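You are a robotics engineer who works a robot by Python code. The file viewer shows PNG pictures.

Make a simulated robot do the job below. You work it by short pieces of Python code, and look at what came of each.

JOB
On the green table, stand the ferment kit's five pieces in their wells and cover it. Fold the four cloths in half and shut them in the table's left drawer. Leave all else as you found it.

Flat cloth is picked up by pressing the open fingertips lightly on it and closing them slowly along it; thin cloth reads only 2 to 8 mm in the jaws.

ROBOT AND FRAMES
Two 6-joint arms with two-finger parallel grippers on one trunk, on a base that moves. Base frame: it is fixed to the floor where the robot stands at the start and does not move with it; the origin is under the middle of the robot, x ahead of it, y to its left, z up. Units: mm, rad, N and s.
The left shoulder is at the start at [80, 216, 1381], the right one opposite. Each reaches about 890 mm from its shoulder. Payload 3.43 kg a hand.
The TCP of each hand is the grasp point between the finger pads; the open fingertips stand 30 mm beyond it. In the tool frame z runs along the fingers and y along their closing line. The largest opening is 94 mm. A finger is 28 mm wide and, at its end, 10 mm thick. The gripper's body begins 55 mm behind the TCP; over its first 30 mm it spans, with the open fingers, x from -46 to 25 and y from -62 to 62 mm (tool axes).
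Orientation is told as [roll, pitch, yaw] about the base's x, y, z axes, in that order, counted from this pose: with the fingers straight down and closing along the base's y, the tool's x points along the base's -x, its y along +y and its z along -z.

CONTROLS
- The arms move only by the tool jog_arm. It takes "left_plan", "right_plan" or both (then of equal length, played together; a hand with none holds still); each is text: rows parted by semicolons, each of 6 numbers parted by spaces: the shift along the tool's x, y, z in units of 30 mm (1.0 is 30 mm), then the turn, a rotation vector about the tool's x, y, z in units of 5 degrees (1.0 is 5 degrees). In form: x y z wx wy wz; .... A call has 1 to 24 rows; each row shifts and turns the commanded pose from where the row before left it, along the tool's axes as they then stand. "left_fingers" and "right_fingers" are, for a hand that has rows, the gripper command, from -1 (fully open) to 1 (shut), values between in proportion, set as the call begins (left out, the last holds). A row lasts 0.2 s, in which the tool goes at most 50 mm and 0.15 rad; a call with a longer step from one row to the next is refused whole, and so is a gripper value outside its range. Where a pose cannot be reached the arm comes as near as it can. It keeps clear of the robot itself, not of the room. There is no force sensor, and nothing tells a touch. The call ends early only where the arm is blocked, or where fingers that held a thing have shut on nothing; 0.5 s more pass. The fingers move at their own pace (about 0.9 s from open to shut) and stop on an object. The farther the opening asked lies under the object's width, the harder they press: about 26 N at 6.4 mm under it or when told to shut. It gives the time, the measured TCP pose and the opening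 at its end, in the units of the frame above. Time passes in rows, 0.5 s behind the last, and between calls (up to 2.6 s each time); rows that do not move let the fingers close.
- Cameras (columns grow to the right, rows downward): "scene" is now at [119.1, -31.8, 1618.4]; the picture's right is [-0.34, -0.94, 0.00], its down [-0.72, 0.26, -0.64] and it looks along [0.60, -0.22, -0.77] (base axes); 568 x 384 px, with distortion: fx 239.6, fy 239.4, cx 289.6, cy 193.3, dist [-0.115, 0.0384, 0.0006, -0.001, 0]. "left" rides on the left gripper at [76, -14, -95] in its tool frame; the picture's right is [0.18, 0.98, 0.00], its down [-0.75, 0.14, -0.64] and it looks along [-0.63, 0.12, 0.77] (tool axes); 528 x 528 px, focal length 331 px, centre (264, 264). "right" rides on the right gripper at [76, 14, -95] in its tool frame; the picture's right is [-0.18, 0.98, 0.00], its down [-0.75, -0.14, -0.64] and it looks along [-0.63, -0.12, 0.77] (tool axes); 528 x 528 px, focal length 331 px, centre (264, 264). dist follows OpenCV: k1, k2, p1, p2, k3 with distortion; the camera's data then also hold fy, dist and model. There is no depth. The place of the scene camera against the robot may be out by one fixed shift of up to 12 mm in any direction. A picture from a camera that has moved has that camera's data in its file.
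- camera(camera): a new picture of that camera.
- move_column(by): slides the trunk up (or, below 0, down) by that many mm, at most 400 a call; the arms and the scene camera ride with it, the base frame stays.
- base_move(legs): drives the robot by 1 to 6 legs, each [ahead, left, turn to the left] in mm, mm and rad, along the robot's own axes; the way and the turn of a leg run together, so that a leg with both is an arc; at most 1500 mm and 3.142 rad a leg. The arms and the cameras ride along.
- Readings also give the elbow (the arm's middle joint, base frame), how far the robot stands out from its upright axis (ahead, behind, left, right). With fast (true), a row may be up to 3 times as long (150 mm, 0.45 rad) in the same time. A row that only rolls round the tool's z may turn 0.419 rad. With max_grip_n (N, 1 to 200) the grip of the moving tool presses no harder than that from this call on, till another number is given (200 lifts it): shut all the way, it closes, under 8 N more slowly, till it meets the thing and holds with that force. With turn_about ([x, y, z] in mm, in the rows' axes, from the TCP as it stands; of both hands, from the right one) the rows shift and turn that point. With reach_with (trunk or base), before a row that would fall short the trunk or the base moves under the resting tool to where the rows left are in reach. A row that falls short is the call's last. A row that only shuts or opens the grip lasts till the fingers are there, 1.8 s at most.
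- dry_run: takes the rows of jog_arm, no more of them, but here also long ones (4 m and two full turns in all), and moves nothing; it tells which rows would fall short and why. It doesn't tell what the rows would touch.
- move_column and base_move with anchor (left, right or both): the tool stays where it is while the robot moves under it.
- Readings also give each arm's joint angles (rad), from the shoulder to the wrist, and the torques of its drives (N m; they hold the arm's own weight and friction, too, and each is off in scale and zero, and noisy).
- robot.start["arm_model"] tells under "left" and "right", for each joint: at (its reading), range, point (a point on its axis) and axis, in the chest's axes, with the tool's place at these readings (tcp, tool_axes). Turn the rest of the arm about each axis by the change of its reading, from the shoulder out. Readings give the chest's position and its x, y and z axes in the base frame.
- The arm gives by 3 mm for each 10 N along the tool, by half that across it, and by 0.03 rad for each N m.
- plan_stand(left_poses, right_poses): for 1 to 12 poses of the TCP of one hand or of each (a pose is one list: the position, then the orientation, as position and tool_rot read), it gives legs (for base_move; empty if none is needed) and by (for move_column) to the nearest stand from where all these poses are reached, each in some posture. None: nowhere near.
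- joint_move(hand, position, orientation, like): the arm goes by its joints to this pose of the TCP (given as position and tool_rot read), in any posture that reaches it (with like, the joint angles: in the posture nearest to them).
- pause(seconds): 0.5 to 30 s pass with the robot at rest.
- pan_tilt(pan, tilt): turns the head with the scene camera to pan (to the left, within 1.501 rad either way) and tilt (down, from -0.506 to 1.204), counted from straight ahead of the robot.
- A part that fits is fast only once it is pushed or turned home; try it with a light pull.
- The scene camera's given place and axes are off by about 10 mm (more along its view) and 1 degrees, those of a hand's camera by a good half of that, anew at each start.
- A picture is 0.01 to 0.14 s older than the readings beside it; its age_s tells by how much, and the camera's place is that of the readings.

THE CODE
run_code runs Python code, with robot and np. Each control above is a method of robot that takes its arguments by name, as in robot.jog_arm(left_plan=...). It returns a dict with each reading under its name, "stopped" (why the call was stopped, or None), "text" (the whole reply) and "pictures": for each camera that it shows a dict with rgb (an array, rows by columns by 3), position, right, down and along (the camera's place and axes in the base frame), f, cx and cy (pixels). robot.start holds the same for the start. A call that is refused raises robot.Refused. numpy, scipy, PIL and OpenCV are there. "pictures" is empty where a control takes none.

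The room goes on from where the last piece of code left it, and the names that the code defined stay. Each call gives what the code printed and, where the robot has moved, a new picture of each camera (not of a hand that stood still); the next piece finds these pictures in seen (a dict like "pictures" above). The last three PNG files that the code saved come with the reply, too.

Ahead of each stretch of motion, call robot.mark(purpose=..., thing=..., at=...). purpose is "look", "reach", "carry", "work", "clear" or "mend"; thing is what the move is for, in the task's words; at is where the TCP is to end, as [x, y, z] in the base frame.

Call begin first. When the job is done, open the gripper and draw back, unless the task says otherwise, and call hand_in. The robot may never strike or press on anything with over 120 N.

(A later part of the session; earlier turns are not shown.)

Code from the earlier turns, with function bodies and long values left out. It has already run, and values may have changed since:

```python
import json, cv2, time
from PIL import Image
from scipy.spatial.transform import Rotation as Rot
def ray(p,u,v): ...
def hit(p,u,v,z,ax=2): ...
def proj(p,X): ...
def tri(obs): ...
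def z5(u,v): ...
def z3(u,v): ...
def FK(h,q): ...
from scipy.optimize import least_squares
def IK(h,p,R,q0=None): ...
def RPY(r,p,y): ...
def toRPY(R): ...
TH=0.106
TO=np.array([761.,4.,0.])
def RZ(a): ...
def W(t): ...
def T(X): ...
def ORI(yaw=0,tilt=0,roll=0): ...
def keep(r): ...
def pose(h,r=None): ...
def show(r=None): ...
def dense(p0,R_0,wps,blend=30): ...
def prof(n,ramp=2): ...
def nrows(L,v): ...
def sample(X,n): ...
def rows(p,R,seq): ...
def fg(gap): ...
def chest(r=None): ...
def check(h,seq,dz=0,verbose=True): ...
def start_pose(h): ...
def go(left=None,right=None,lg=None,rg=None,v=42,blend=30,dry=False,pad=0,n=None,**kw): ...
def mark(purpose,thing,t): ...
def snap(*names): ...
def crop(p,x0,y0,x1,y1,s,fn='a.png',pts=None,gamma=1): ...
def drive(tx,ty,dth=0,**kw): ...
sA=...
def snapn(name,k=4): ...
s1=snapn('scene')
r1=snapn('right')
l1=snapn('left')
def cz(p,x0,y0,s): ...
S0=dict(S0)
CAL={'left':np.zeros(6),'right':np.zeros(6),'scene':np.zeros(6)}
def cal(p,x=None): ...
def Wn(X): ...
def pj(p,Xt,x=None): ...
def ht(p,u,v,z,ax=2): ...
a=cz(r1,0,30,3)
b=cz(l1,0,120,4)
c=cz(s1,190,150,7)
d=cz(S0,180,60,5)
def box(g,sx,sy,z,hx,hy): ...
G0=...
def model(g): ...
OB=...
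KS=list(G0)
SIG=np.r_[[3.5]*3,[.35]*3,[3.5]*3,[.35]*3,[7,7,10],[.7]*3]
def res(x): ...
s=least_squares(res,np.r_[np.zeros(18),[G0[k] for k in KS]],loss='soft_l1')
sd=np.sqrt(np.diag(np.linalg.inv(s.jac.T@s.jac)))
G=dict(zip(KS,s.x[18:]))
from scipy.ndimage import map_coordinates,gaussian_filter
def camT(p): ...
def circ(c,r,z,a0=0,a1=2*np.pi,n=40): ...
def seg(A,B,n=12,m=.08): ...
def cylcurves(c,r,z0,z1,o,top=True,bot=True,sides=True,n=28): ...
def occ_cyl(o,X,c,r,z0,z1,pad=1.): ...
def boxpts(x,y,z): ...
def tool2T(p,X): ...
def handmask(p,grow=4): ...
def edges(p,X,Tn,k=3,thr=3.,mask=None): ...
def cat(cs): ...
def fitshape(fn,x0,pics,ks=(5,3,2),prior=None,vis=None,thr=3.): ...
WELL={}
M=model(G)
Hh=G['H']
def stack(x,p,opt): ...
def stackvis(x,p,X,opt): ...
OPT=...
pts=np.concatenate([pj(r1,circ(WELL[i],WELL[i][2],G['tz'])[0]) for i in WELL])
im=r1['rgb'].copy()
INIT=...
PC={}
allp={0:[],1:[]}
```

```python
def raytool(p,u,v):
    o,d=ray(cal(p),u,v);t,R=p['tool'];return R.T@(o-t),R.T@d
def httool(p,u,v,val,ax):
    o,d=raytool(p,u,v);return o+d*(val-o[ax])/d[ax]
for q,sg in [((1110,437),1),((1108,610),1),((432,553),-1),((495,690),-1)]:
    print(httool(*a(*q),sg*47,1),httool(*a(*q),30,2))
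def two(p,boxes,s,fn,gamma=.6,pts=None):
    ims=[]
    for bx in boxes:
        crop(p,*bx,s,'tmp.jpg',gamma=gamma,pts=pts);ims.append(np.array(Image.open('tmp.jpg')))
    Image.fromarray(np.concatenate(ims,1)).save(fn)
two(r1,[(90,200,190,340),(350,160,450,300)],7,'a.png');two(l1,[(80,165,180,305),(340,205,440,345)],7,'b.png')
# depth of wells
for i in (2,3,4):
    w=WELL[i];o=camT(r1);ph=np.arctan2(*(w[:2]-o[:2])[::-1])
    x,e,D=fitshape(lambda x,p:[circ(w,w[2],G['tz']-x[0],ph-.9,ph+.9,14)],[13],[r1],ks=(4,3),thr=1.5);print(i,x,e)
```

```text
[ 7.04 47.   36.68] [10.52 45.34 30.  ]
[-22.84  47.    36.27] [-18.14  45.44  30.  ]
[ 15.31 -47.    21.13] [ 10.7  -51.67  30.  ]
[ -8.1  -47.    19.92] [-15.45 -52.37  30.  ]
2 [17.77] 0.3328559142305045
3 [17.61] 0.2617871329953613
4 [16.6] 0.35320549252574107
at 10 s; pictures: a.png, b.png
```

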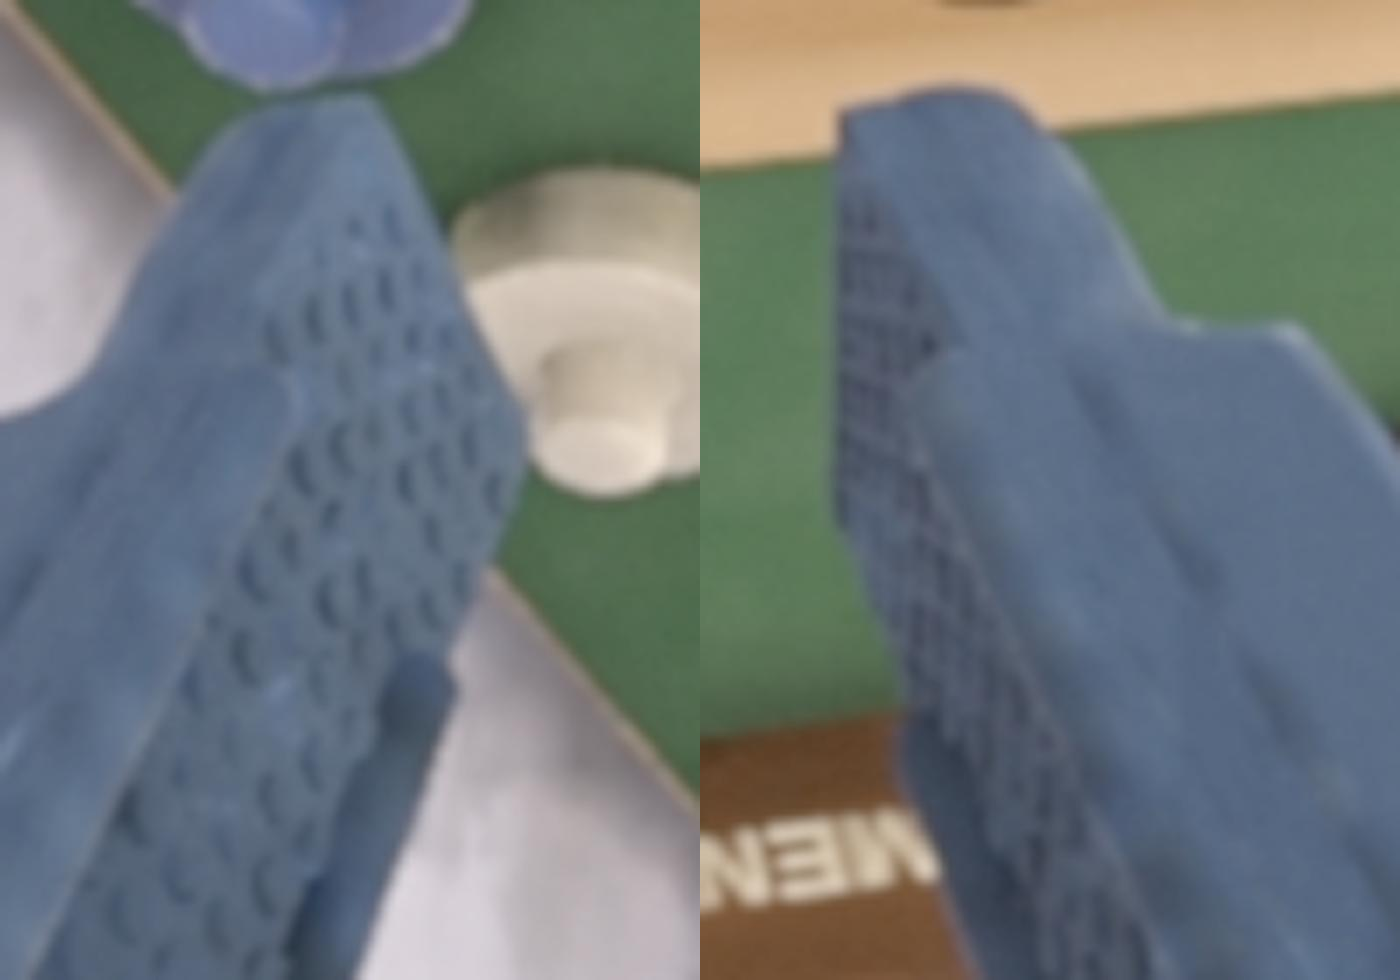

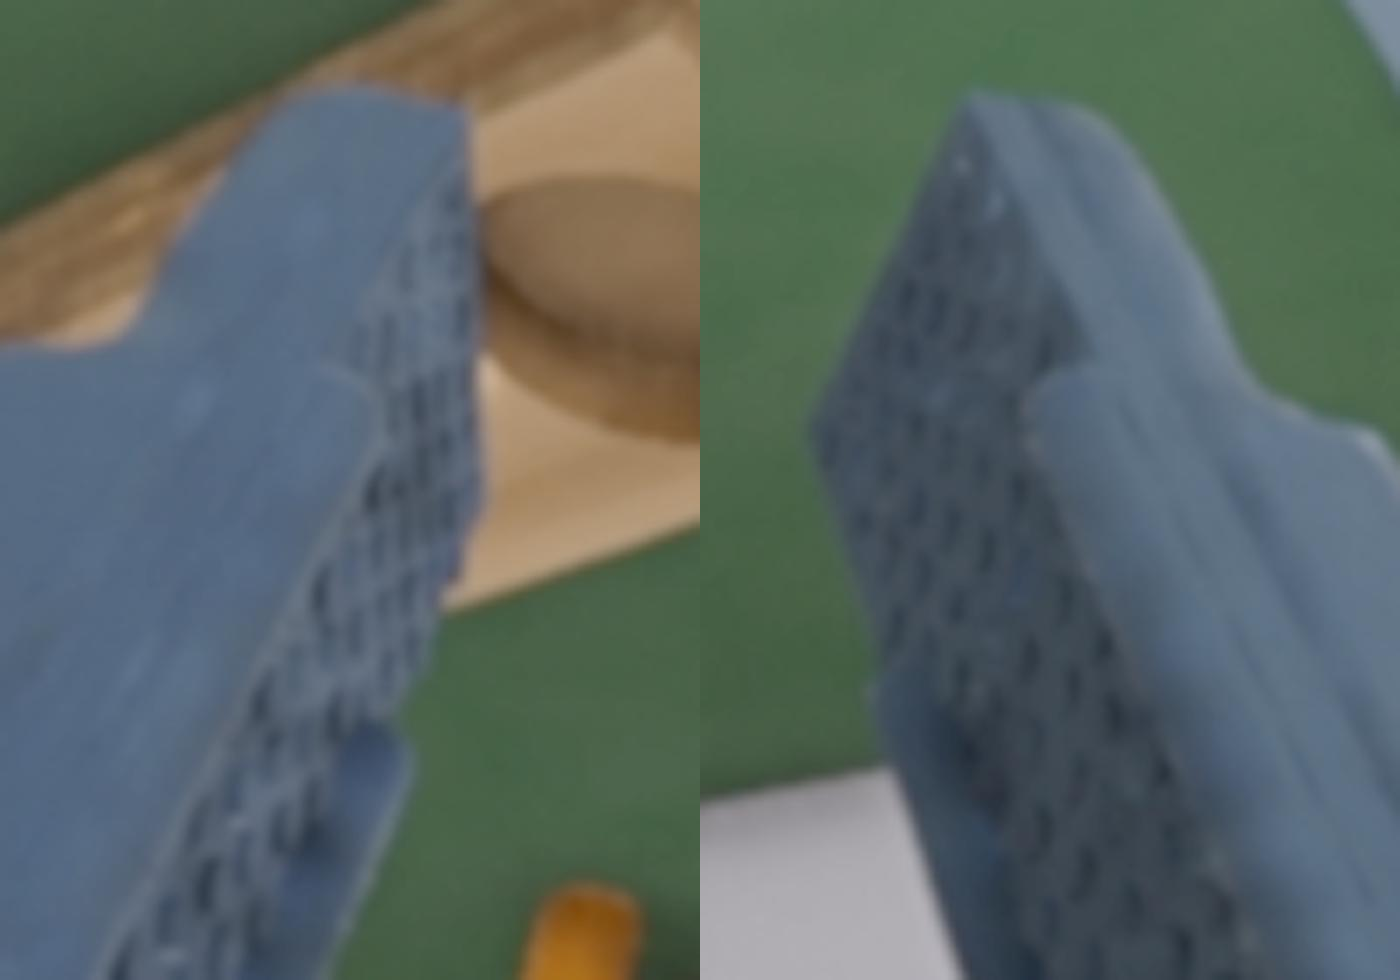

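```python
a1=cz(r1,90,200,7);a2=cz(r1,350,160,7);b1=cz(l1,80,165,7);b2=cz(l1,340,205,7)
TIPS=[(a1(378,96),1,-1),(a1(528,425),-1,-1),(a2(138,110),1,1),(a2(135,515),-1,1),(b1(469,103),1,-1),(b1(487,505),-1,-1),(b2(275,92),1,1),(b2(106,430),-1,1)]
PAR=dict(G);PRI={}
for n in CAL:
    for i in range(6):
        PAR['%s%d'%(n,i)]=CAL[n][i];PRI['%s%d'%(n,i)]=(0,([7,7,10,.7,.7,.7] if n=='scene' else [3.5]*3+[.35]*3)[i])
PAR['hw']=13.5;PRI['hw']=(13.7,.5);PAR['tipz']=30;PRI['tipz']=(30,.4);PAR['tipy']=0;PRI['tipy']=(0,.3)
for i in WELL: PAR['wr%d'%i]=WELL[i][2]
for n in PC:
    for j in range(6): PAR['%s_%d'%(n,j)]=PC[n][j];PRI['%s_%d'%(n,j)]=(PC[n][j],8)
def pk(p): return 'p%d'%p['id']
def addpic(p):
    for i in range(6):
        k='%s_%d'%(pk(p),i);PAR.setdefault(k,0.);PRI[k]=(0,.45 if i<3 else .09)
def cx(p,g): return np.array([g['%s%d'%(p['name'],i)]+g.get('%s_%d'%(pk(p),i),0) for i in range(6)])
def optg(n,x,H):
    if n in('red','orange'): return [(x[2],H,H+x[3],dict(top=False)),(x[4],H+x[3],H+x[5],dict(top='far'))]
    return [(x[2],H,H+x[3],dict(top='far')),(x[4],H+x[3],H+x[5],dict(top='far',bot=False,sides=n!='brown'))]
def pcx(n,g): return np.array([g['%s_%d'%(n,j)] for j in range(6)])
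def curves(name,g,o,M):
    if name[0]=='w' and name[1].isdigit(): return [circ(M[name],g['wr'+name[1]],g['tz'])]
    if name in PC: 
        x=pcx(name,g);out=[]
        for ri,z0,z1,kw in optg(name,x,g['H']): out+=cylcurves(x[:2],ri,z0,z1,o,**kw)
        return out
    k1,k2=name.split('-');return [seg(M[k1],M[k2],24,.04)]
EOB={}   # picture id -> (picture, [curve names])
def solid(g,p):
    return [(pcx(n,g)[:2],)+c[:3] for n in p.get('standing',PC) for c in optg(n,pcx(n,g),g['H'])]+p.get('occ',[])
def BA(ks=(3,2),free=None,verbose=True):
    pics={p['id']:p for o in OB.values() for p,_,_ in o};pics.update({i:v[0] for i,v in EOB.items()})
    for p in pics.values(): addpic(p)
    K=[k for k in PAR if free is None or free(k)]
    for k_ in ks:
        D={};M=model(PAR)
        for i,(p,names) in EOB.items():
            o=camT(p);old=CAL[p['name']];CAL[p['name']]=cx(p,PAR);D[i]=[];mk=handmask(p)|p.get('mask',0)
            for nm in names:
                X,Tn=cat(curves(nm,PAR,o,M));E,N,ok=edges(p,X,Tn,k_,3.,mk)
                if nm in PC: x=pcx(nm,PAR);ok&=stackvis(x,p,X,lambda x:optg(nm,x,PAR['H']))
                else:
                    for cy in solid(PAR,p): ok&=~occ_cyl(o,X,*cy,pad=2)
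                D[i].append((nm,E,N,ok,o))
            CAL[p['name']]=old
        def f(x,split=False):
            g=dict(PAR);g.update(zip(K,x));M=model(g);C={i:cal(p,cx(p,g)) for i,p in pics.items()};out={}
            out['pri']=np.array([(g[k]-m)/s for k,(m,s) in PRI.items()])
            out['pts']=np.concatenate([(proj(C[p['id']],Wn(M[k]))[0]-[u,v])/.7 for k,o in OB.items() for p,u,v in o])
            out['tips']=np.concatenate([(proj(cal(p,np.array([g['%s%d'%(p['name'],i)] for i in range(6)])),p['tool'][0]+p['tool'][1]@[sx*g['hw'],sy*(p['state'][p['name']+'_finger_gap']/2+g['tipy']),g['tipz']])[0]-[u,v])/.7 for (p,u,v),sx,sy in TIPS])
            for i in D:
                for nm,E,N,ok,o in D[i]:
                    out[i,nm]=((proj(C[i],Wn(cat(curves(nm,g,o,M))[0]))-E)*N).sum(1)[ok]/(.9 if nm in PC else .5)
            return out if split else np.concatenate(list(out.values()))
        s=least_squares(f,[PAR[k] for k in K],loss='soft_l1',x_scale='jac',max_nfev=12);PAR.update(zip(K,s.x.tolist()))
        for n in CAL: CAL[n]=np.array([PAR['%s%d'%(n,i)] for i in range(6)])
    sd=dict(zip(K,np.sqrt(np.diag(np.linalg.pinv(s.jac.T@s.jac)))))
    if verbose:
        print(' '.join('%s=%.2f(%.1f)'%(k,PAR[k],sd[k]) for k in K if not(k[0]=='p' and k[1] in '-0123456789')))
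        print(' '.join('%s:%d/%.2f'%(k,len(v),np.sqrt(np.mean(v**2)) if len(v) else 0) for k,v in f(s.x,True).items()))
    return D
EOB[r1['id']]=(r1,['w2','w3','w4','w5','trBL-trBR','red','blue','white','orange'])
EOB[l1['id']]=(l1,['w1','trBL-trBR','brown','orange'])
t0=time.time();D=BA();print(time.time()-t0)
```

```text
H=821.25(1.8) tx=178.22(1.3) ty=-1087.96(1.0) ta=-4.46(0.1) thx=44.66(0.3) thy=158.36(0.7) tz=845.59(1.6) cx=453.32(2.2) cy=-1139.03(1.3) ca=0.44(0.3) chx=47.93(0.9) chy=163.55(0.8) cz=886.72(1.9) kz=912.88(1.9) ox=358.38(2.3) oy=-1198.20(1.5) oz=863.57(2.1) w1=112.17(0.8) w2=36.46(1.5) w3=-29.75(1.1) w4=-86.42(0.9) w5=-134.54(0.8) BRx=612.13(4.5) BRy=-1438.45(3.2) FRx=8.52(3.2) FRy=-1442.98(3.9) FLx=-4.62(5.1) FLy=2.23(3.6) BLx=595.77(11.4) BLy=10.88(4.7) left0=0.49(0.5) left1=-4.44(0.6) left2=4.39(1.1) left3=-0.04(0.2) left4=0.17(0.2) left5=0.09(0.1) right0=4.16(0.7) right1=-2.66(0.6) right2=1.86(1.2) right3=-0.07(0.2) right4=-0.49(0.2) right5=-0.12(0.1) scene0=0.13(4.7) scene1=1.48(5.6) scene2=12.35(4.6) scene3=-1.07(0.3) scene4=0.09(0.2) scene5=-0.61(0.2) hw=13.54(0.2) tipz=29.90(0.4) tipy=0.15(0.3) wr1=32.26(0.3) wr2=26.51(0.2) wr3=21.44(0.1) wr4=16.90(0.1) wr5=12.94(0.1) red_0=86.41(1.1) red_1=-1358.21(1.4) red_2=17.01(0.3) red_3=33.76(0.8) red_4=18.51(0.2) red_5=46.42(0.8) blue_0=182.81(1.3) blue_1=-1381.78(1.6) blue_2=26.20(0.3) blue_3=21.22(1.1) blue_4=10.39(0.3) blue_5=38.73(0.8) white_0=289.11(1.9) white_1=-1375.88(2.4) white_2=32.01(1.5) white_3=21.89(1.9) white_4=11.18(1.4) white_5=39.90(1.8) orange_0=358.79(1.8) orange_1=-1198.06(1.2) orange_2=12.94(0.3) orange_3=36.19(0.7) orange_4=13.03(0.3) orange_5=46.72(0.7) brown_0=346.81(2.0) brown_1=-1012.12(1.3) brown_2=20.53(0.5) brown_3=20.85(1.3) brown_4=11.80(1.1) brown_5=60.89(1.1)
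pri:75/0.45 pts:96/0.76 tips:16/1.06 (2, 'w2'):40/0.26 (2, 'w3'):40/0.20 (2, 'w4'):40/0.20 (2, 'w5'):40/0.17 (2, 'trBL-trBR'):16/0.15 (2, 'red'):58/0.33 (2, 'blue'):57/0.51 (2, 'white'):33/0.16 (2, 'orange'):61/0.55 (3, 'w1'):27/0.22 (3, 'trBL-trBR'):10/0.25 (3, 'brown'):45/0.57 (3, 'orange'):61/0.42
7.239323854446411
at 10 s; pictures: none, as the robot has not moved
```

```python
mark('reach','orange vial of the ferment kit',[350,-1198,920])
drive(-295,-1035);keep(robot.move_column(by=-65));show()
wp=[([300,-1200,950],ORI(0,14)),([348,-1198,920],ORI(0,12))]
sq=go(right=wp,dry=True)
if check('right',sq['right'])[0]<1:
    go(right=wp,rg=52);show()
    r2=snapn('right');l2=snapn('left');s2=snapn('scene')
```

```text
t 12.3 stopped None base [580.8, -1056.9, 0.105] chest z 1385.9
  left T [ 159.35 -783.96  964.7 ] yaw,tilt,roll [-45.09  18.11  -0.  ] gap 93.9 q [0.241, 0.023, 0.0, 2.101, 0.29, -1.941, -0.897] tq [-0.17, 8.51, -0.68, 7.29, 0.08, 0.26, -0.05]
  right T [  129.33 -1234.31   969.6 ] yaw,tilt,roll [-0.06 14.78 -0.  ] gap 93.9 q [-0.056, -0.091, 0.0, 2.253, -0.016, -1.904, 0.051] tq [0.46, 6.77, 0.1, 5.77, 0.05, 0.42, 0.08]
rows 8
right worst 0.0 q end [-0.1   0.48  0.    1.32 -0.02 -1.6   0.1 ] max dq 0.18928237058590458
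every row is in reach
t 14.4 stopped None base [580.6, -1056.9, 0.105] chest z 1386.0
  left T [ 157.83 -784.1   964.7 ] yaw,tilt,roll [-45.09  18.11  -0.  ] gap 93.9 q [0.241, 0.021, 0.0, 2.101, 0.29, -1.941, -0.899] tq [0.07, 9.34, -0.59, 7.22, 0.18, 0.15, -0.03]
  right T [  347.32 -1198.78   920.6 ] yaw,tilt,roll [-0.06 12.09 -0.17] gap 52.1 q [-0.101, 0.483, 0.0, 1.325, -0.026, -1.597, 0.101] tq [0.47, 18.3, 0.11, 6.47, -0.02, 0.4, 0.05]
at 14 s; pictures: scene, right, left
```

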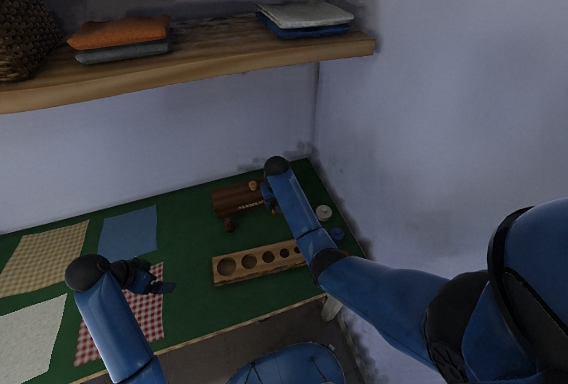

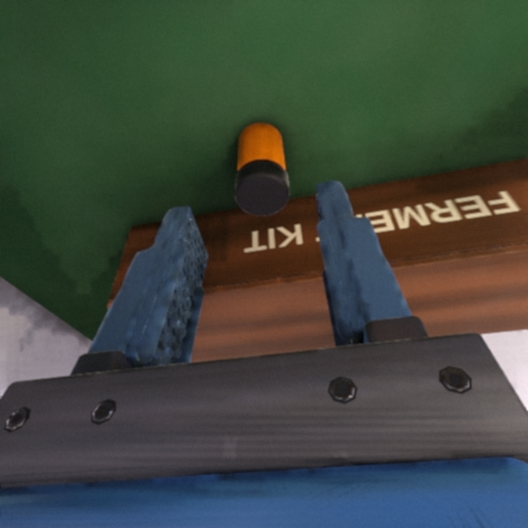

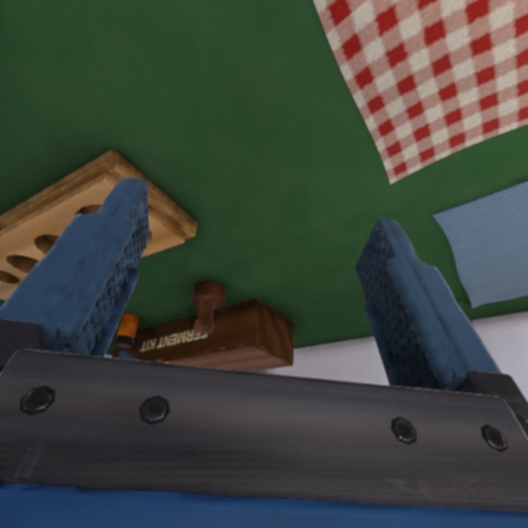

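```python
def overlay(p,names,box,s,fn='a.png',gamma=.7,extra=None):
    M=model(PAR);o=camT(p);X=np.concatenate([cat(curves(n,PAR,o,M))[0] for n in names]+([extra] if extra is not None else []))
    crop(p,*box,s,fn,pts=pj(p,X,cx(p,PAR)),gamma=gamma)
EOB[r2['id']]=(r2,['orange','cbFL-cbFR','cbFR-cFR'])
EOB[l2['id']]=(l2,['trBL-trBR','brown','cbFL-cbFR','cbFL-cbBL','cbBL-cBL'])
EOB[s2['id']]=(s2,['w1','w2','w3','w4'])
D=BA(ks=(4,3,2))
overlay(r2,['orange','cbFL-cbFR','cbFR-cFR','cFL-cFR'],(90,100,400,330),4)
overlay(l2,['w1','w2','w3','w4','w5','trBL-trBR','trFL-trFR','trFL-trBL','brown','orange','cbFL-cbFR','cbFL-cbBL','cbBL-cBL'],(0,130,320,380),4,'b.png')
```

```text
H=821.63(1.3) tx=177.90(0.8) ty=-1087.69(0.7) ta=-4.45(0.1) thx=44.59(0.2) thy=158.45(0.6) tz=846.25(1.0) cx=451.85(1.4) cy=-1138.62(0.8) ca=0.45(0.2) chx=48.73(0.4) chy=163.86(0.5) cz=887.40(1.4) kz=913.42(1.5) ox=358.32(1.8) oy=-1198.19(1.1) oz=863.70(1.7) w1=112.36(0.6) w2=35.90(0.7) w3=-30.15(0.7) w4=-86.73(0.6) w5=-134.74(0.6) BRx=611.02(3.7) BRy=-1438.11(2.2) FRx=8.19(2.9) FRy=-1443.32(3.3) FLx=-5.53(4.6) FLy=1.69(3.3) BLx=592.91(10.4) BLy=10.48(4.3) left0=0.54(0.4) left1=-4.55(0.5) left2=4.33(1.1) left3=-0.08(0.1) left4=0.15(0.1) left5=0.05(0.1) right0=4.33(0.5) right1=-2.38(0.6) right2=1.82(1.2) right3=0.03(0.2) right4=-0.55(0.2) right5=-0.15(0.1) scene0=-0.05(3.9) scene1=0.33(4.3) scene2=12.25(2.7) scene3=-1.15(0.3) scene4=0.14(0.2) scene5=-0.66(0.2) hw=13.54(0.2) tipz=29.89(0.4) tipy=0.16(0.3) wr1=32.28(0.2) wr2=26.43(0.1) wr3=21.37(0.1) wr4=16.84(0.1) wr5=12.91(0.1) red_0=86.39(1.0) red_1=-1358.11(0.9) red_2=17.01(0.3) red_3=33.77(0.8) red_4=18.51(0.2) red_5=46.42(0.7) blue_0=182.71(1.1) blue_1=-1381.64(1.0) blue_2=26.20(0.3) blue_3=21.19(1.1) blue_4=10.39(0.3) blue_5=38.72(0.8) white_0=288.14(1.4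) white_1=-1373.93(1.1) white_2=30.61(0.7) white_3=23.18(1.5) white_4=9.46(0.5) white_5=42.05(1.0) orange_0=358.90(1.1) orange_1=-1198.02(0.6) orange_2=12.70(0.2) orange_3=35.94(0.5) orange_4=13.63(0.2) orange_5=46.10(0.5) brown_0=346.87(1.3) brown_1=-1012.05(0.9) brown_2=20.67(0.3) brown_3=21.07(0.8) brown_4=11.30(0.8) brown_5=60.81(0.8)
pri:93/0.45 pts:96/0.82 tips:16/1.05 (2, 'w2'):40/0.27 (2, 'w3'):40/0.21 (2, 'w4'):40/0.20 (2, 'w5'):40/0.17 (2, 'trBL-trBR'):17/0.18 (2, 'red'):58/0.31 (2, 'blue'):57/0.50 (2, 'white'):42/0.38 (2, 'orange'):61/0.59 (3, 'w1'):29/0.22 (3, 'trBL-trBR'):10/0.24 (3, 'brown'):45/0.56 (3, 'orange'):60/0.52 (4, 'orange'):58/0.55 (4, 'cbFL-cbFR'):10/0.20 (4, 'cbFR-cFR'):10/0.69 (5, 'trBL-trBR'):4/0.34 (5, 'brown'):43/0.53 (5, 'cbFL-cbFR'):14/0.28 (5, 'cbFL-cbBL'):24/0.39 (5, 'cbBL-cBL'):24/0.36 (6, 'w1'):40/0.26 (6, 'w2'):40/0.63 (6, 'w3'):40/0.49 (6, 'w4'):40/0.36
at 14 s; pictures: a.png, b.png
```

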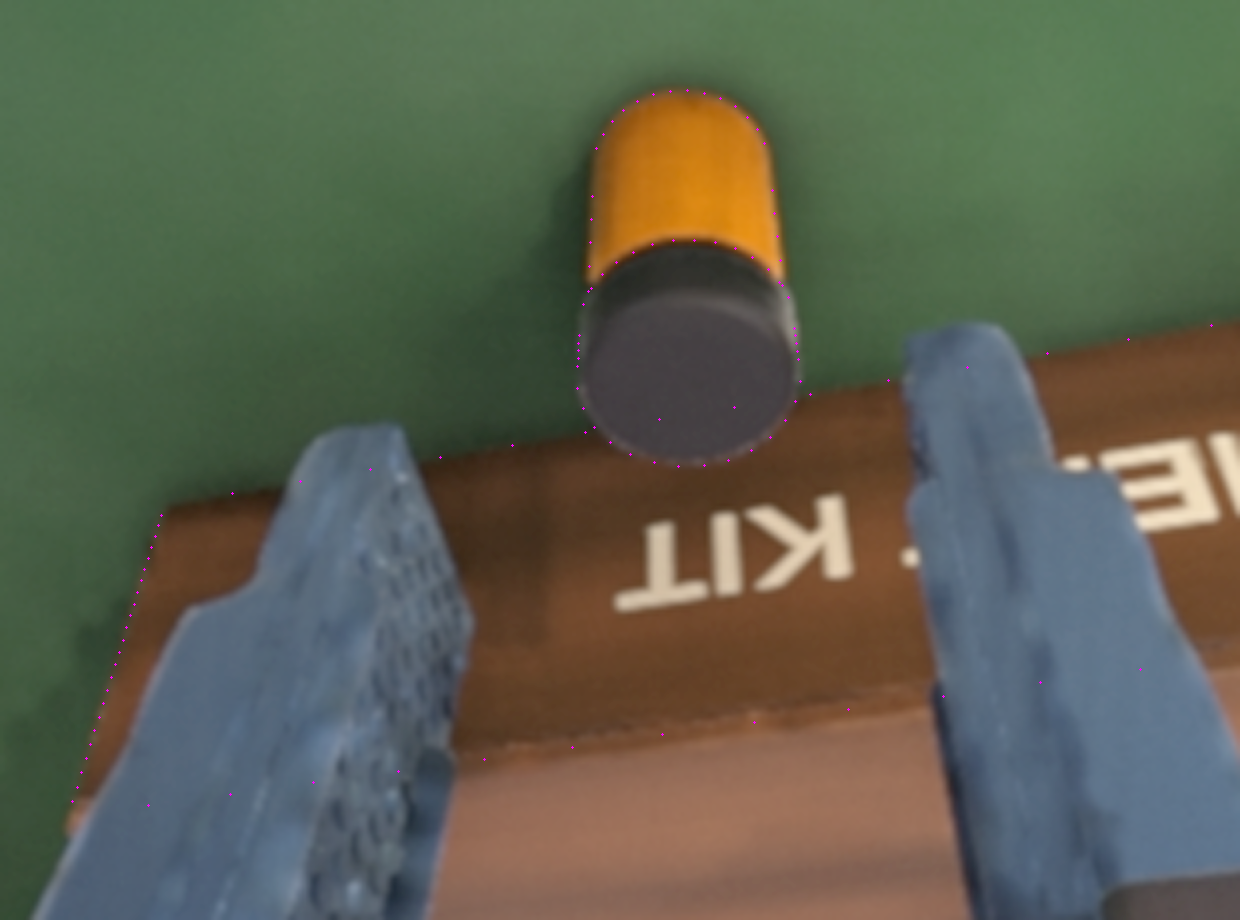

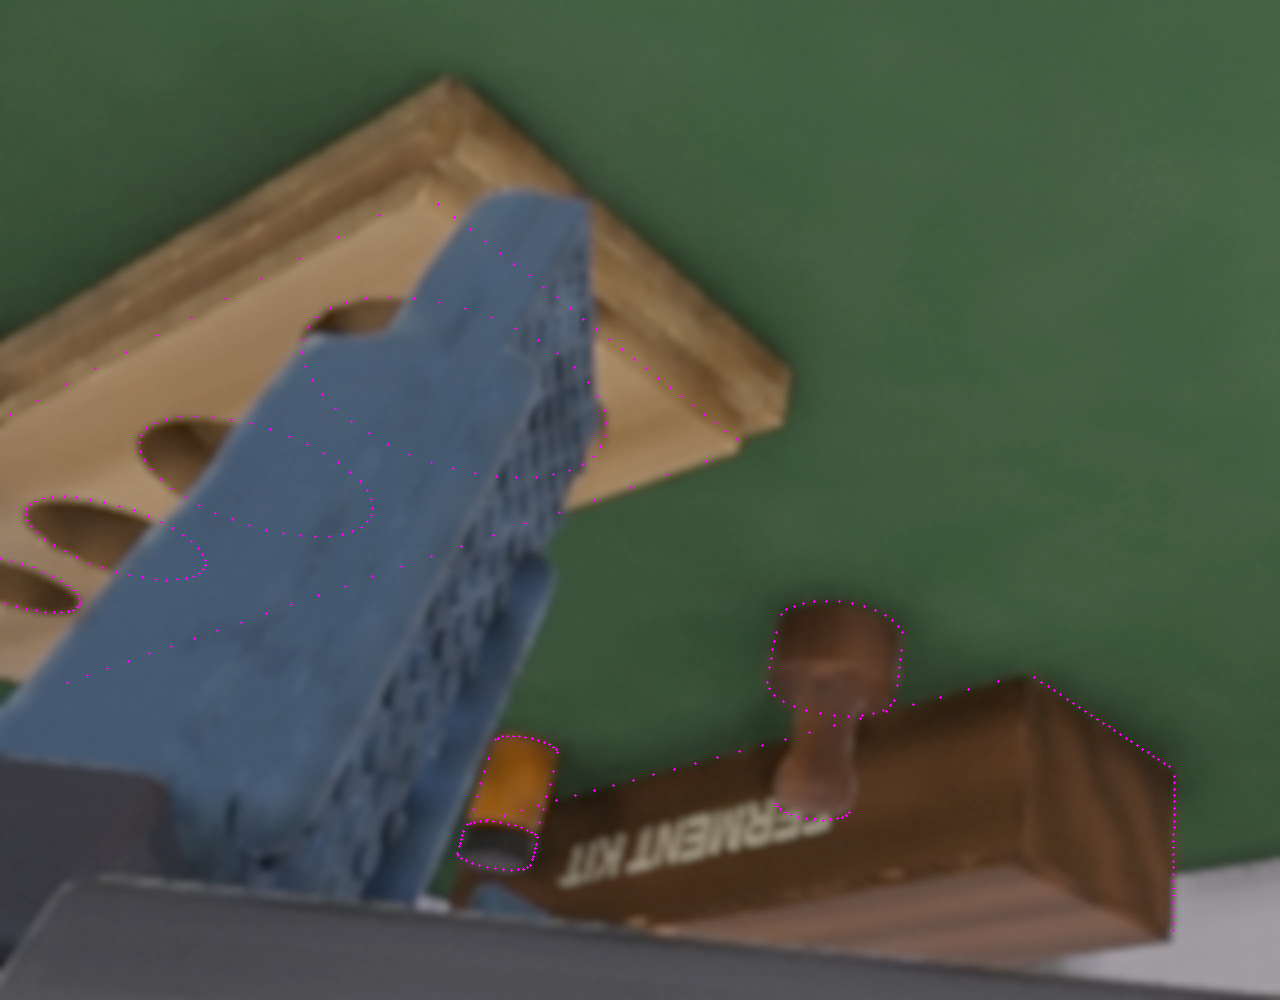

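```python
def grip(h,gap,n=1,**kw):
    r=keep(robot.jog_arm(**{h+'_plan':'; '.join(['0 0 0 0 0 0']*n),h+'_fingers':fg(gap)},**kw))
    if r['stopped']: print('STOPPED',r['stopped'])
    return r
mark('reach','orange vial of the ferment kit',[356.3,-1198,875])
go(right=[([356.3,-1198,875],ORI(0,12))],v=22);show()
r3a=snapn('right')
grip('right',0,max_grip_n=12);show()
r3=snapn('right')
two(r3a,[(180,130,340,330)],4,'a.png');two(r3,[(180,130,340,330)],4,'b.png')
```

```text
t 15.7 stopped None base [580.6, -1056.9, 0.105] chest z 1386.0
  left T [ 158.03 -784.12  964.6 ] yaw,tilt,roll [-45.09  18.11  -0.  ] gap 93.9 q [0.241, 0.021, 0.0, 2.101, 0.29, -1.941, -0.899] tq [0.29, 8.92, -0.89, 7.2, 0.08, 0.19, 0.0]
  right T [  355.98 -1197.69   874.9 ] yaw,tilt,roll [-0.06 12.2  -0.17] gap 52.1 q [-0.101, 0.504, 0.0, 1.148, -0.026, -1.44, 0.105] tq [0.04, 18.83, -0.12, 6.43, -0.05, 0.41, 0.09]
t 17.7 stopped None base [580.6, -1056.9, 0.105] chest z 1386.0
  left T [ 158.03 -784.12  964.6 ] yaw,tilt,roll [-45.09  18.11  -0.  ] gap 93.9 q [0.241, 0.021, 0.0, 2.101, 0.29, -1.941, -0.899] tq [0.31, 8.92, -0.72, 7.19, 0.18, 0.18, 0.01]
  right T [  356.2  -1197.51   874.6 ] yaw,tilt,roll [ 0.23 11.97 -0.11] gap 25.8 q [-0.099, 0.508, 0.0, 1.143, -0.023, -1.442, 0.098] tq [0.19, 18.56, 0.22, 6.28, -0.13, 0.46, 0.1]
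at 18 s; pictures: scene, right, a.png, b.png
```

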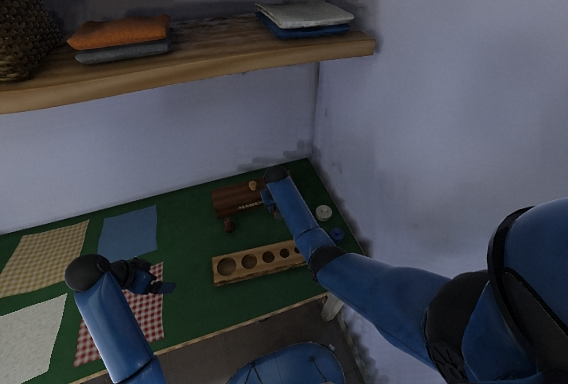

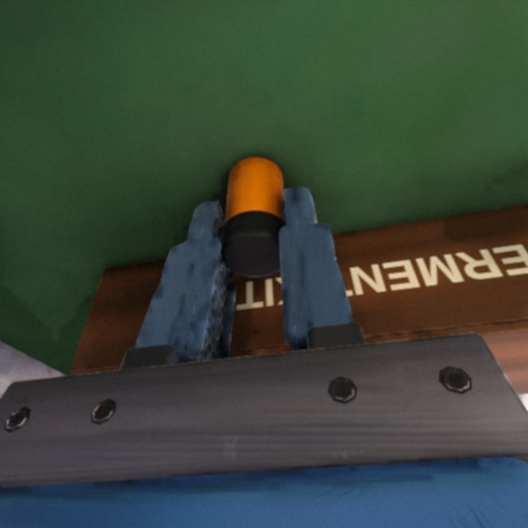

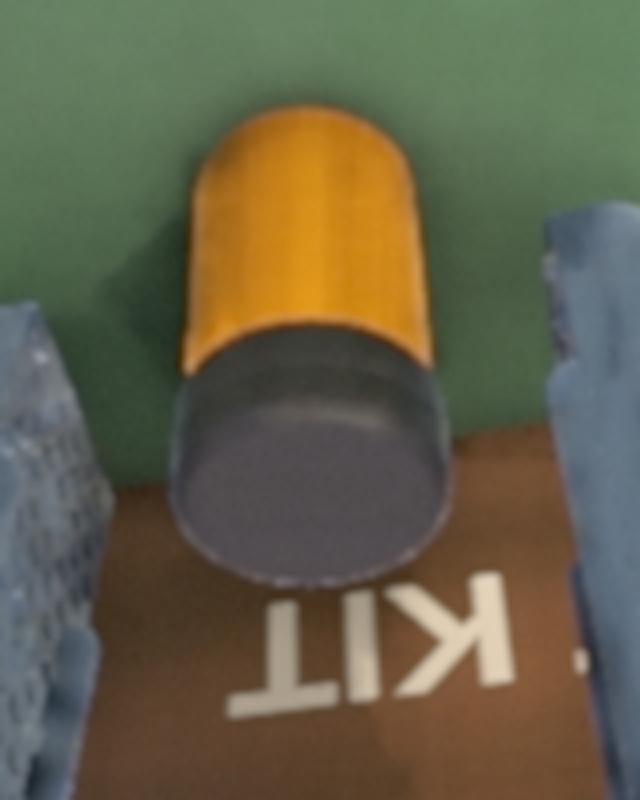

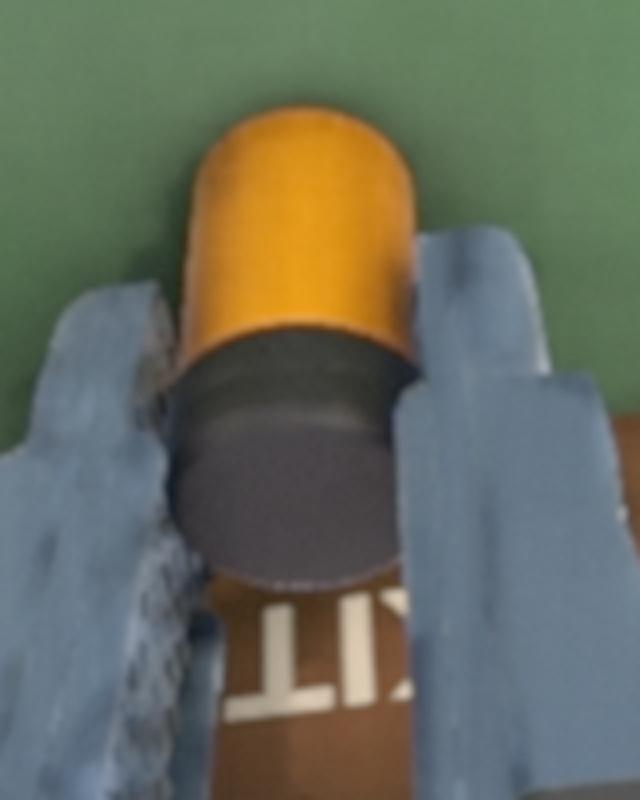

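```python
EOB[r3a['id']]=(r3a,['orange','cbFL-cbFR']);D=BA(ks=(2,),verbose=False)
print({k:round(PAR[k],2) for k in PAR if k in('H','tz') or k.startswith(('orange','right'))})
M=model(PAR);w=M['w5'];t=T(pose('right')[0]);off=t-np.r_[pcx('orange',PAR)[:2],PAR['H']];print(w,off)
tgt=w+off+[0,0,8]
mark('carry','orange vial to its well',tgt-[0,0,25])
go(right=[(t+[-4,0,50],None),(tgt+[8,0,20],None),(tgt,ORI(0,12))],v=36,blend=22);show()
r4=snapn('right')
crop(r4,150,90,430,260,5,gamma=.7)
```

```text
{'H': 821.34, 'tz': 846.1, 'right0': 4.43, 'right1': -2.25, 'right2': 1.78, 'right3': 0.07, 'right4': -0.59, 'right5': -0.16, 'orange_0': 358.95, 'orange_1': -1197.99, 'orange_2': 12.8, 'orange_3': 35.87, 'orange_4': 13.69, 'orange_5': 45.99}
[  167.34 -1221.98   846.1 ] [-2.75  0.49 53.26]
t 20.3 stopped None base [580.6, -1056.9, 0.105] chest z 1386.0
  left T [ 158.03 -784.12  964.6 ] yaw,tilt,roll [-45.09  18.11  -0.  ] gap 93.9 q [0.241, 0.021, 0.0, 2.101, 0.29, -1.941, -0.899] tq [0.14, 9.03, -0.53, 7.54, 0.16, 0.2, -0.02]
  right T [  164.55 -1221.87   906.8 ] yaw,tilt,roll [-0.34 12.2   0.4 ] gap 25.8 q [-0.082, -0.031, 0.0, 1.986, -0.012, -1.742, 0.084] tq [0.42, 8.74, -0.13, 6.96, 0.05, 0.4, 0.15]
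at 20 s; pictures: scene, right, a.png
```

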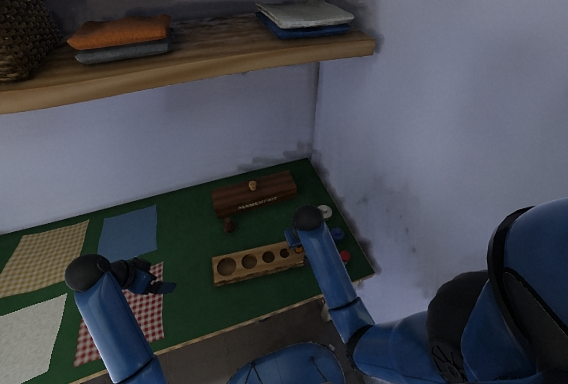

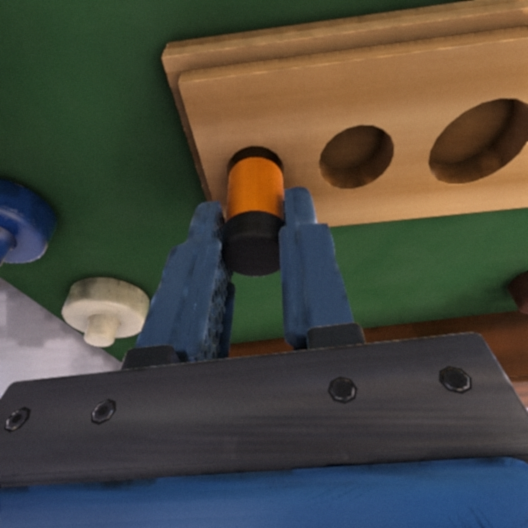

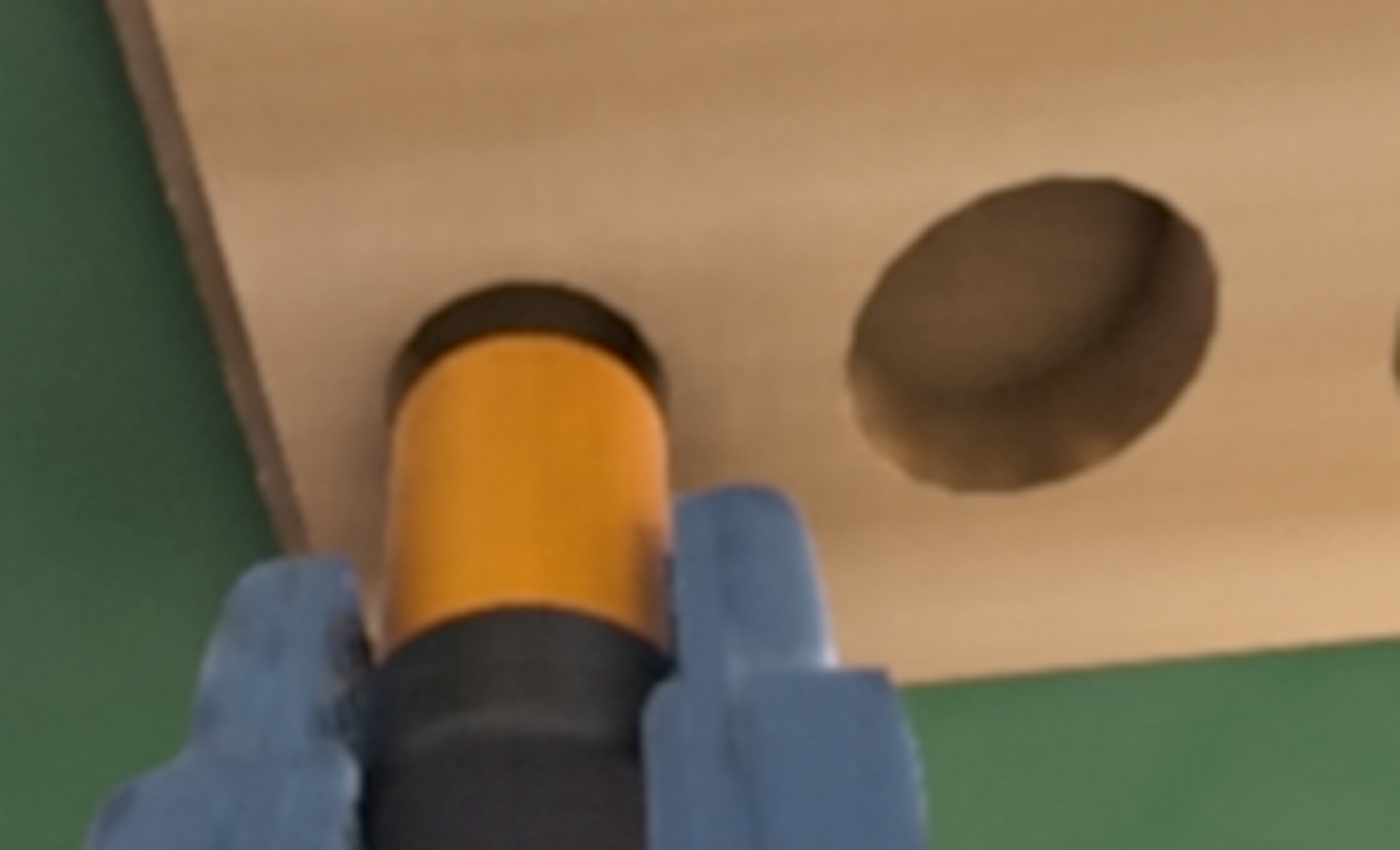

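```python
def withpic(p):
    class C:
        def __enter__(s): s.old=CAL[p['name']];addpic(p);CAL[p['name']]=cx(p,PAR)
        def __exit__(s,*a): CAL[p['name']]=s.old
    return C()
STAND=['red','blue','white','brown']
def heldocc(p,n,off):
    c=T(p['tool'][0])-off;x=pcx(n,PAR);return [(c[:2],r,z0,z1) for r,z0,z1,_ in optg(n,x,c[2])]
def align(p,n,wi,off,box=None):
    "offset that the held piece needs to come over well wi"
    M=model(PAR);w=M['w%d'%wi];c=T(p['tool'][0])-off;x=pcx(n,PAR)
    with withpic(p):
        o=camT(p);zb=c[2]+PAR.get(pk(p)+'_dz',0)
        fp=lambda y,p:cylcurves(y[:2],y[2],zb,zb+min(x[3],16),o,top=False,n=48)
        y,e,D=fitshape(fp,[c[0],c[1],x[2]],[p],ks=(4,3,2),prior=[10,10,.5])
        dv=o[:2]-w[:2];ph=np.arctan2(dv[1],dv[0])
        fw=lambda y,p:[circ(y[:2],y[2],PAR['tz'],ph-1.5,ph+1.5,40)]
        yw,ew,Dw=fitshape(fw,[w[0],w[1],PAR['wr%d'%wi]],[p],ks=(3,2),prior=[10,10,.4],vis=lambda y_,p,X:~occ_cyl(o,X,y[:2],y[2],zb,zb+25,pad=.6))
        print('piece',y,'bottom z',round(zb,1),round(e,2),D[0][3].sum(),'| well',yw,round(ew,2),Dw[0][3].sum(),'| model well',w,'expected piece',c)
        pts=np.r_[pj(p,cat(fp(y,p))[0])[D[0][3]],pj(p,cat(fw(yw,p))[0])[Dw[0][3]]]
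        u,v=pj(p,np.r_[y[:2],zb])[0].astype(int);hw=int(x[2]*2.2+25);crop(p,u-hw,max(0,v-hw),u+hw,v+hw,7 if hw<70 else 5,pts=pts,gamma=.7)
    print('move by',yw[:2]-y[:2]);return yw[:2]-y[:2]
r4['standing']=STAND;r4['occ']=heldocc(r4,'orange',off)
EOB[r4['id']]=(r4,['w3','w4','w5','trBL-trBR','white','blue'])
D=BA(ks=(3,2))
dd=align(r4,'orange',5,off)
```

```text
H=821.19(1.1) tx=177.49(0.8) ty=-1087.47(0.7) ta=-4.53(0.1) thx=44.33(0.2) thy=158.47(0.6) tz=846.31(0.9) cx=451.63(1.3) cy=-1138.35(0.7) ca=0.57(0.2) chx=48.73(0.4) chy=164.02(0.5) cz=886.82(1.3) kz=913.00(1.4) ox=358.33(1.8) oy=-1198.07(1.0) oz=863.16(1.7) w1=112.49(0.6) w2=35.91(0.7) w3=-30.35(0.6) w4=-86.67(0.6) w5=-134.66(0.6) BRx=610.30(3.8) BRy=-1438.09(2.1) FRx=7.56(2.8) FRy=-1443.35(3.3) FLx=-5.12(4.6) FLy=2.05(3.3) BLx=594.08(10.4) BLy=10.75(4.3) left0=0.54(0.4) left1=-4.36(0.5) left2=4.35(1.2) left3=0.00(0.1) left4=0.16(0.1) left5=0.01(0.1) right0=4.34(0.4) right1=-2.34(0.5) right2=1.70(1.2) right3=0.04(0.1) right4=-0.54(0.1) right5=-0.27(0.1) scene0=0.09(3.9) scene1=0.13(4.3) scene2=11.39(2.7) scene3=-1.18(0.3) scene4=0.13(0.2) scene5=-0.63(0.2) hw=13.54(0.2) tipz=29.89(0.4) tipy=0.18(0.3) wr1=32.23(0.2) wr2=26.44(0.1) wr3=21.55(0.1) wr4=17.09(0.1) wr5=13.04(0.1) red_0=85.87(1.0) red_1=-1357.94(0.7) red_2=17.03(0.3) red_3=33.85(0.8) red_4=18.52(0.2) red_5=46.49(0.7) blue_0=182.08(1.0) blue_1=-1381.51(0.7) blue_2=26.17(0.2) blue_3=21.24(0.6) blue_4=10.59(0.3) blue_5=38.60(0.6) white_0=287.76(1.2) white_1=-1373.74(0.8) white_2=30.50(0.5) white_3=23.65(0.9) white_4=9.20(0.3) white_5=41.85(0.6) orange_0=359.00(1.0) orange_1=-1197.93(0.4) orange_2=12.79(0.1) orange_3=35.55(0.4) orange_4=13.67(0.1) orange_5=46.09(0.4) brown_0=346.76(1.2) brown_1=-1011.93(0.8) brown_2=20.67(0.3) brown_3=21.03(0.8) brown_4=11.98(0.9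) brown_5=60.36(0.8)
pri:105/0.60 pts:96/0.84 tips:16/0.99 (2, 'w2'):40/0.27 (2, 'w3'):40/0.45 (2, 'w4'):40/0.53 (2, 'w5'):40/0.35 (2, 'trBL-trBR'):17/0.19 (2, 'red'):58/0.31 (2, 'blue'):55/0.37 (2, 'white'):44/0.46 (2, 'orange'):61/0.62 (3, 'w1'):29/0.24 (3, 'trBL-trBR'):10/0.40 (3, 'brown'):45/0.58 (3, 'orange'):61/0.55 (4, 'orange'):58/0.51 (4, 'cbFL-cbFR'):10/0.22 (4, 'cbFR-cFR'):9/0.62 (5, 'trBL-trBR'):3/0.47 (5, 'brown'):44/0.61 (5, 'cbFL-cbFR'):14/0.30 (5, 'cbFL-cbBL'):24/0.40 (5, 'cbBL-cBL'):24/0.36 (6, 'w1'):40/0.28 (6, 'w2'):40/0.62 (6, 'w3'):40/0.55 (6, 'w4'):40/0.45 (7, 'orange'):55/0.57 (7, 'cbFL-cbFR'):5/0.19 (9, 'w3'):33/0.65 (9, 'w4'):40/0.60 (9, 'w5'):16/0.56 (9, 'trBL-trBR'):8/0.47 (9, 'white'):22/0.63 (9, 'blue'):20/0.34
piece [  167.21 -1221.7     12.76] bottom z 853.5 0.1 33 | well [  167.36 -1221.8     13.55] 0.11 40 | model well [  166.84 -1221.7    846.31] expected piece [  167.3  -1222.35   853.54]
move by [ 0.14 -0.1 ]
at 20 s; pictures: a.png
```

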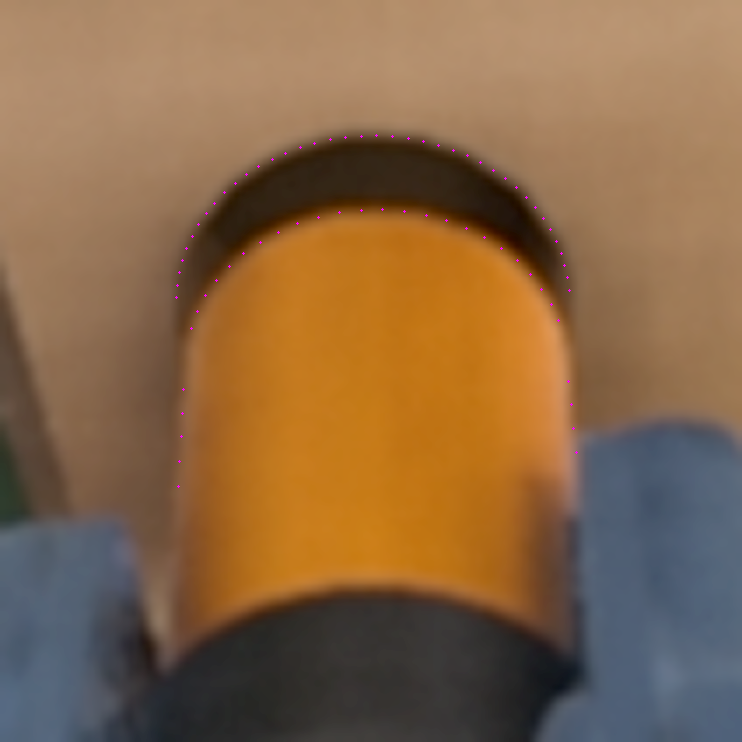

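```python
t=T(pose('right')[0])
go(right=[(t+[dd[0],dd[1],-23.5],None)],v=8);show()
r5=snapn('right');crop(r5,150,90,430,290,5,gamma=.7)
```

```text
t 21.8 stopped None base [580.6, -1056.9, 0.105] chest z 1386.0
  left T [ 158.03 -784.12  964.6 ] yaw,tilt,roll [-45.09  18.11  -0.  ] gap 93.9 q [0.241, 0.021, 0.0, 2.101, 0.29, -1.941, -0.899] tq [0.0, 9.06, -0.66, 7.29, 0.18, 0.14, 0.01]
  right T [  164.8  -1221.39   883.1 ] yaw,tilt,roll [-0.17 12.09  0.29] gap 25.8 q [-0.084, -0.044, 0.0, 1.925, -0.014, -1.67, 0.084] tq [-0.1, 8.27, 0.14, 6.71, -0.02, 0.36, 0.11]
at 22 s; pictures: scene, right, a.png
```

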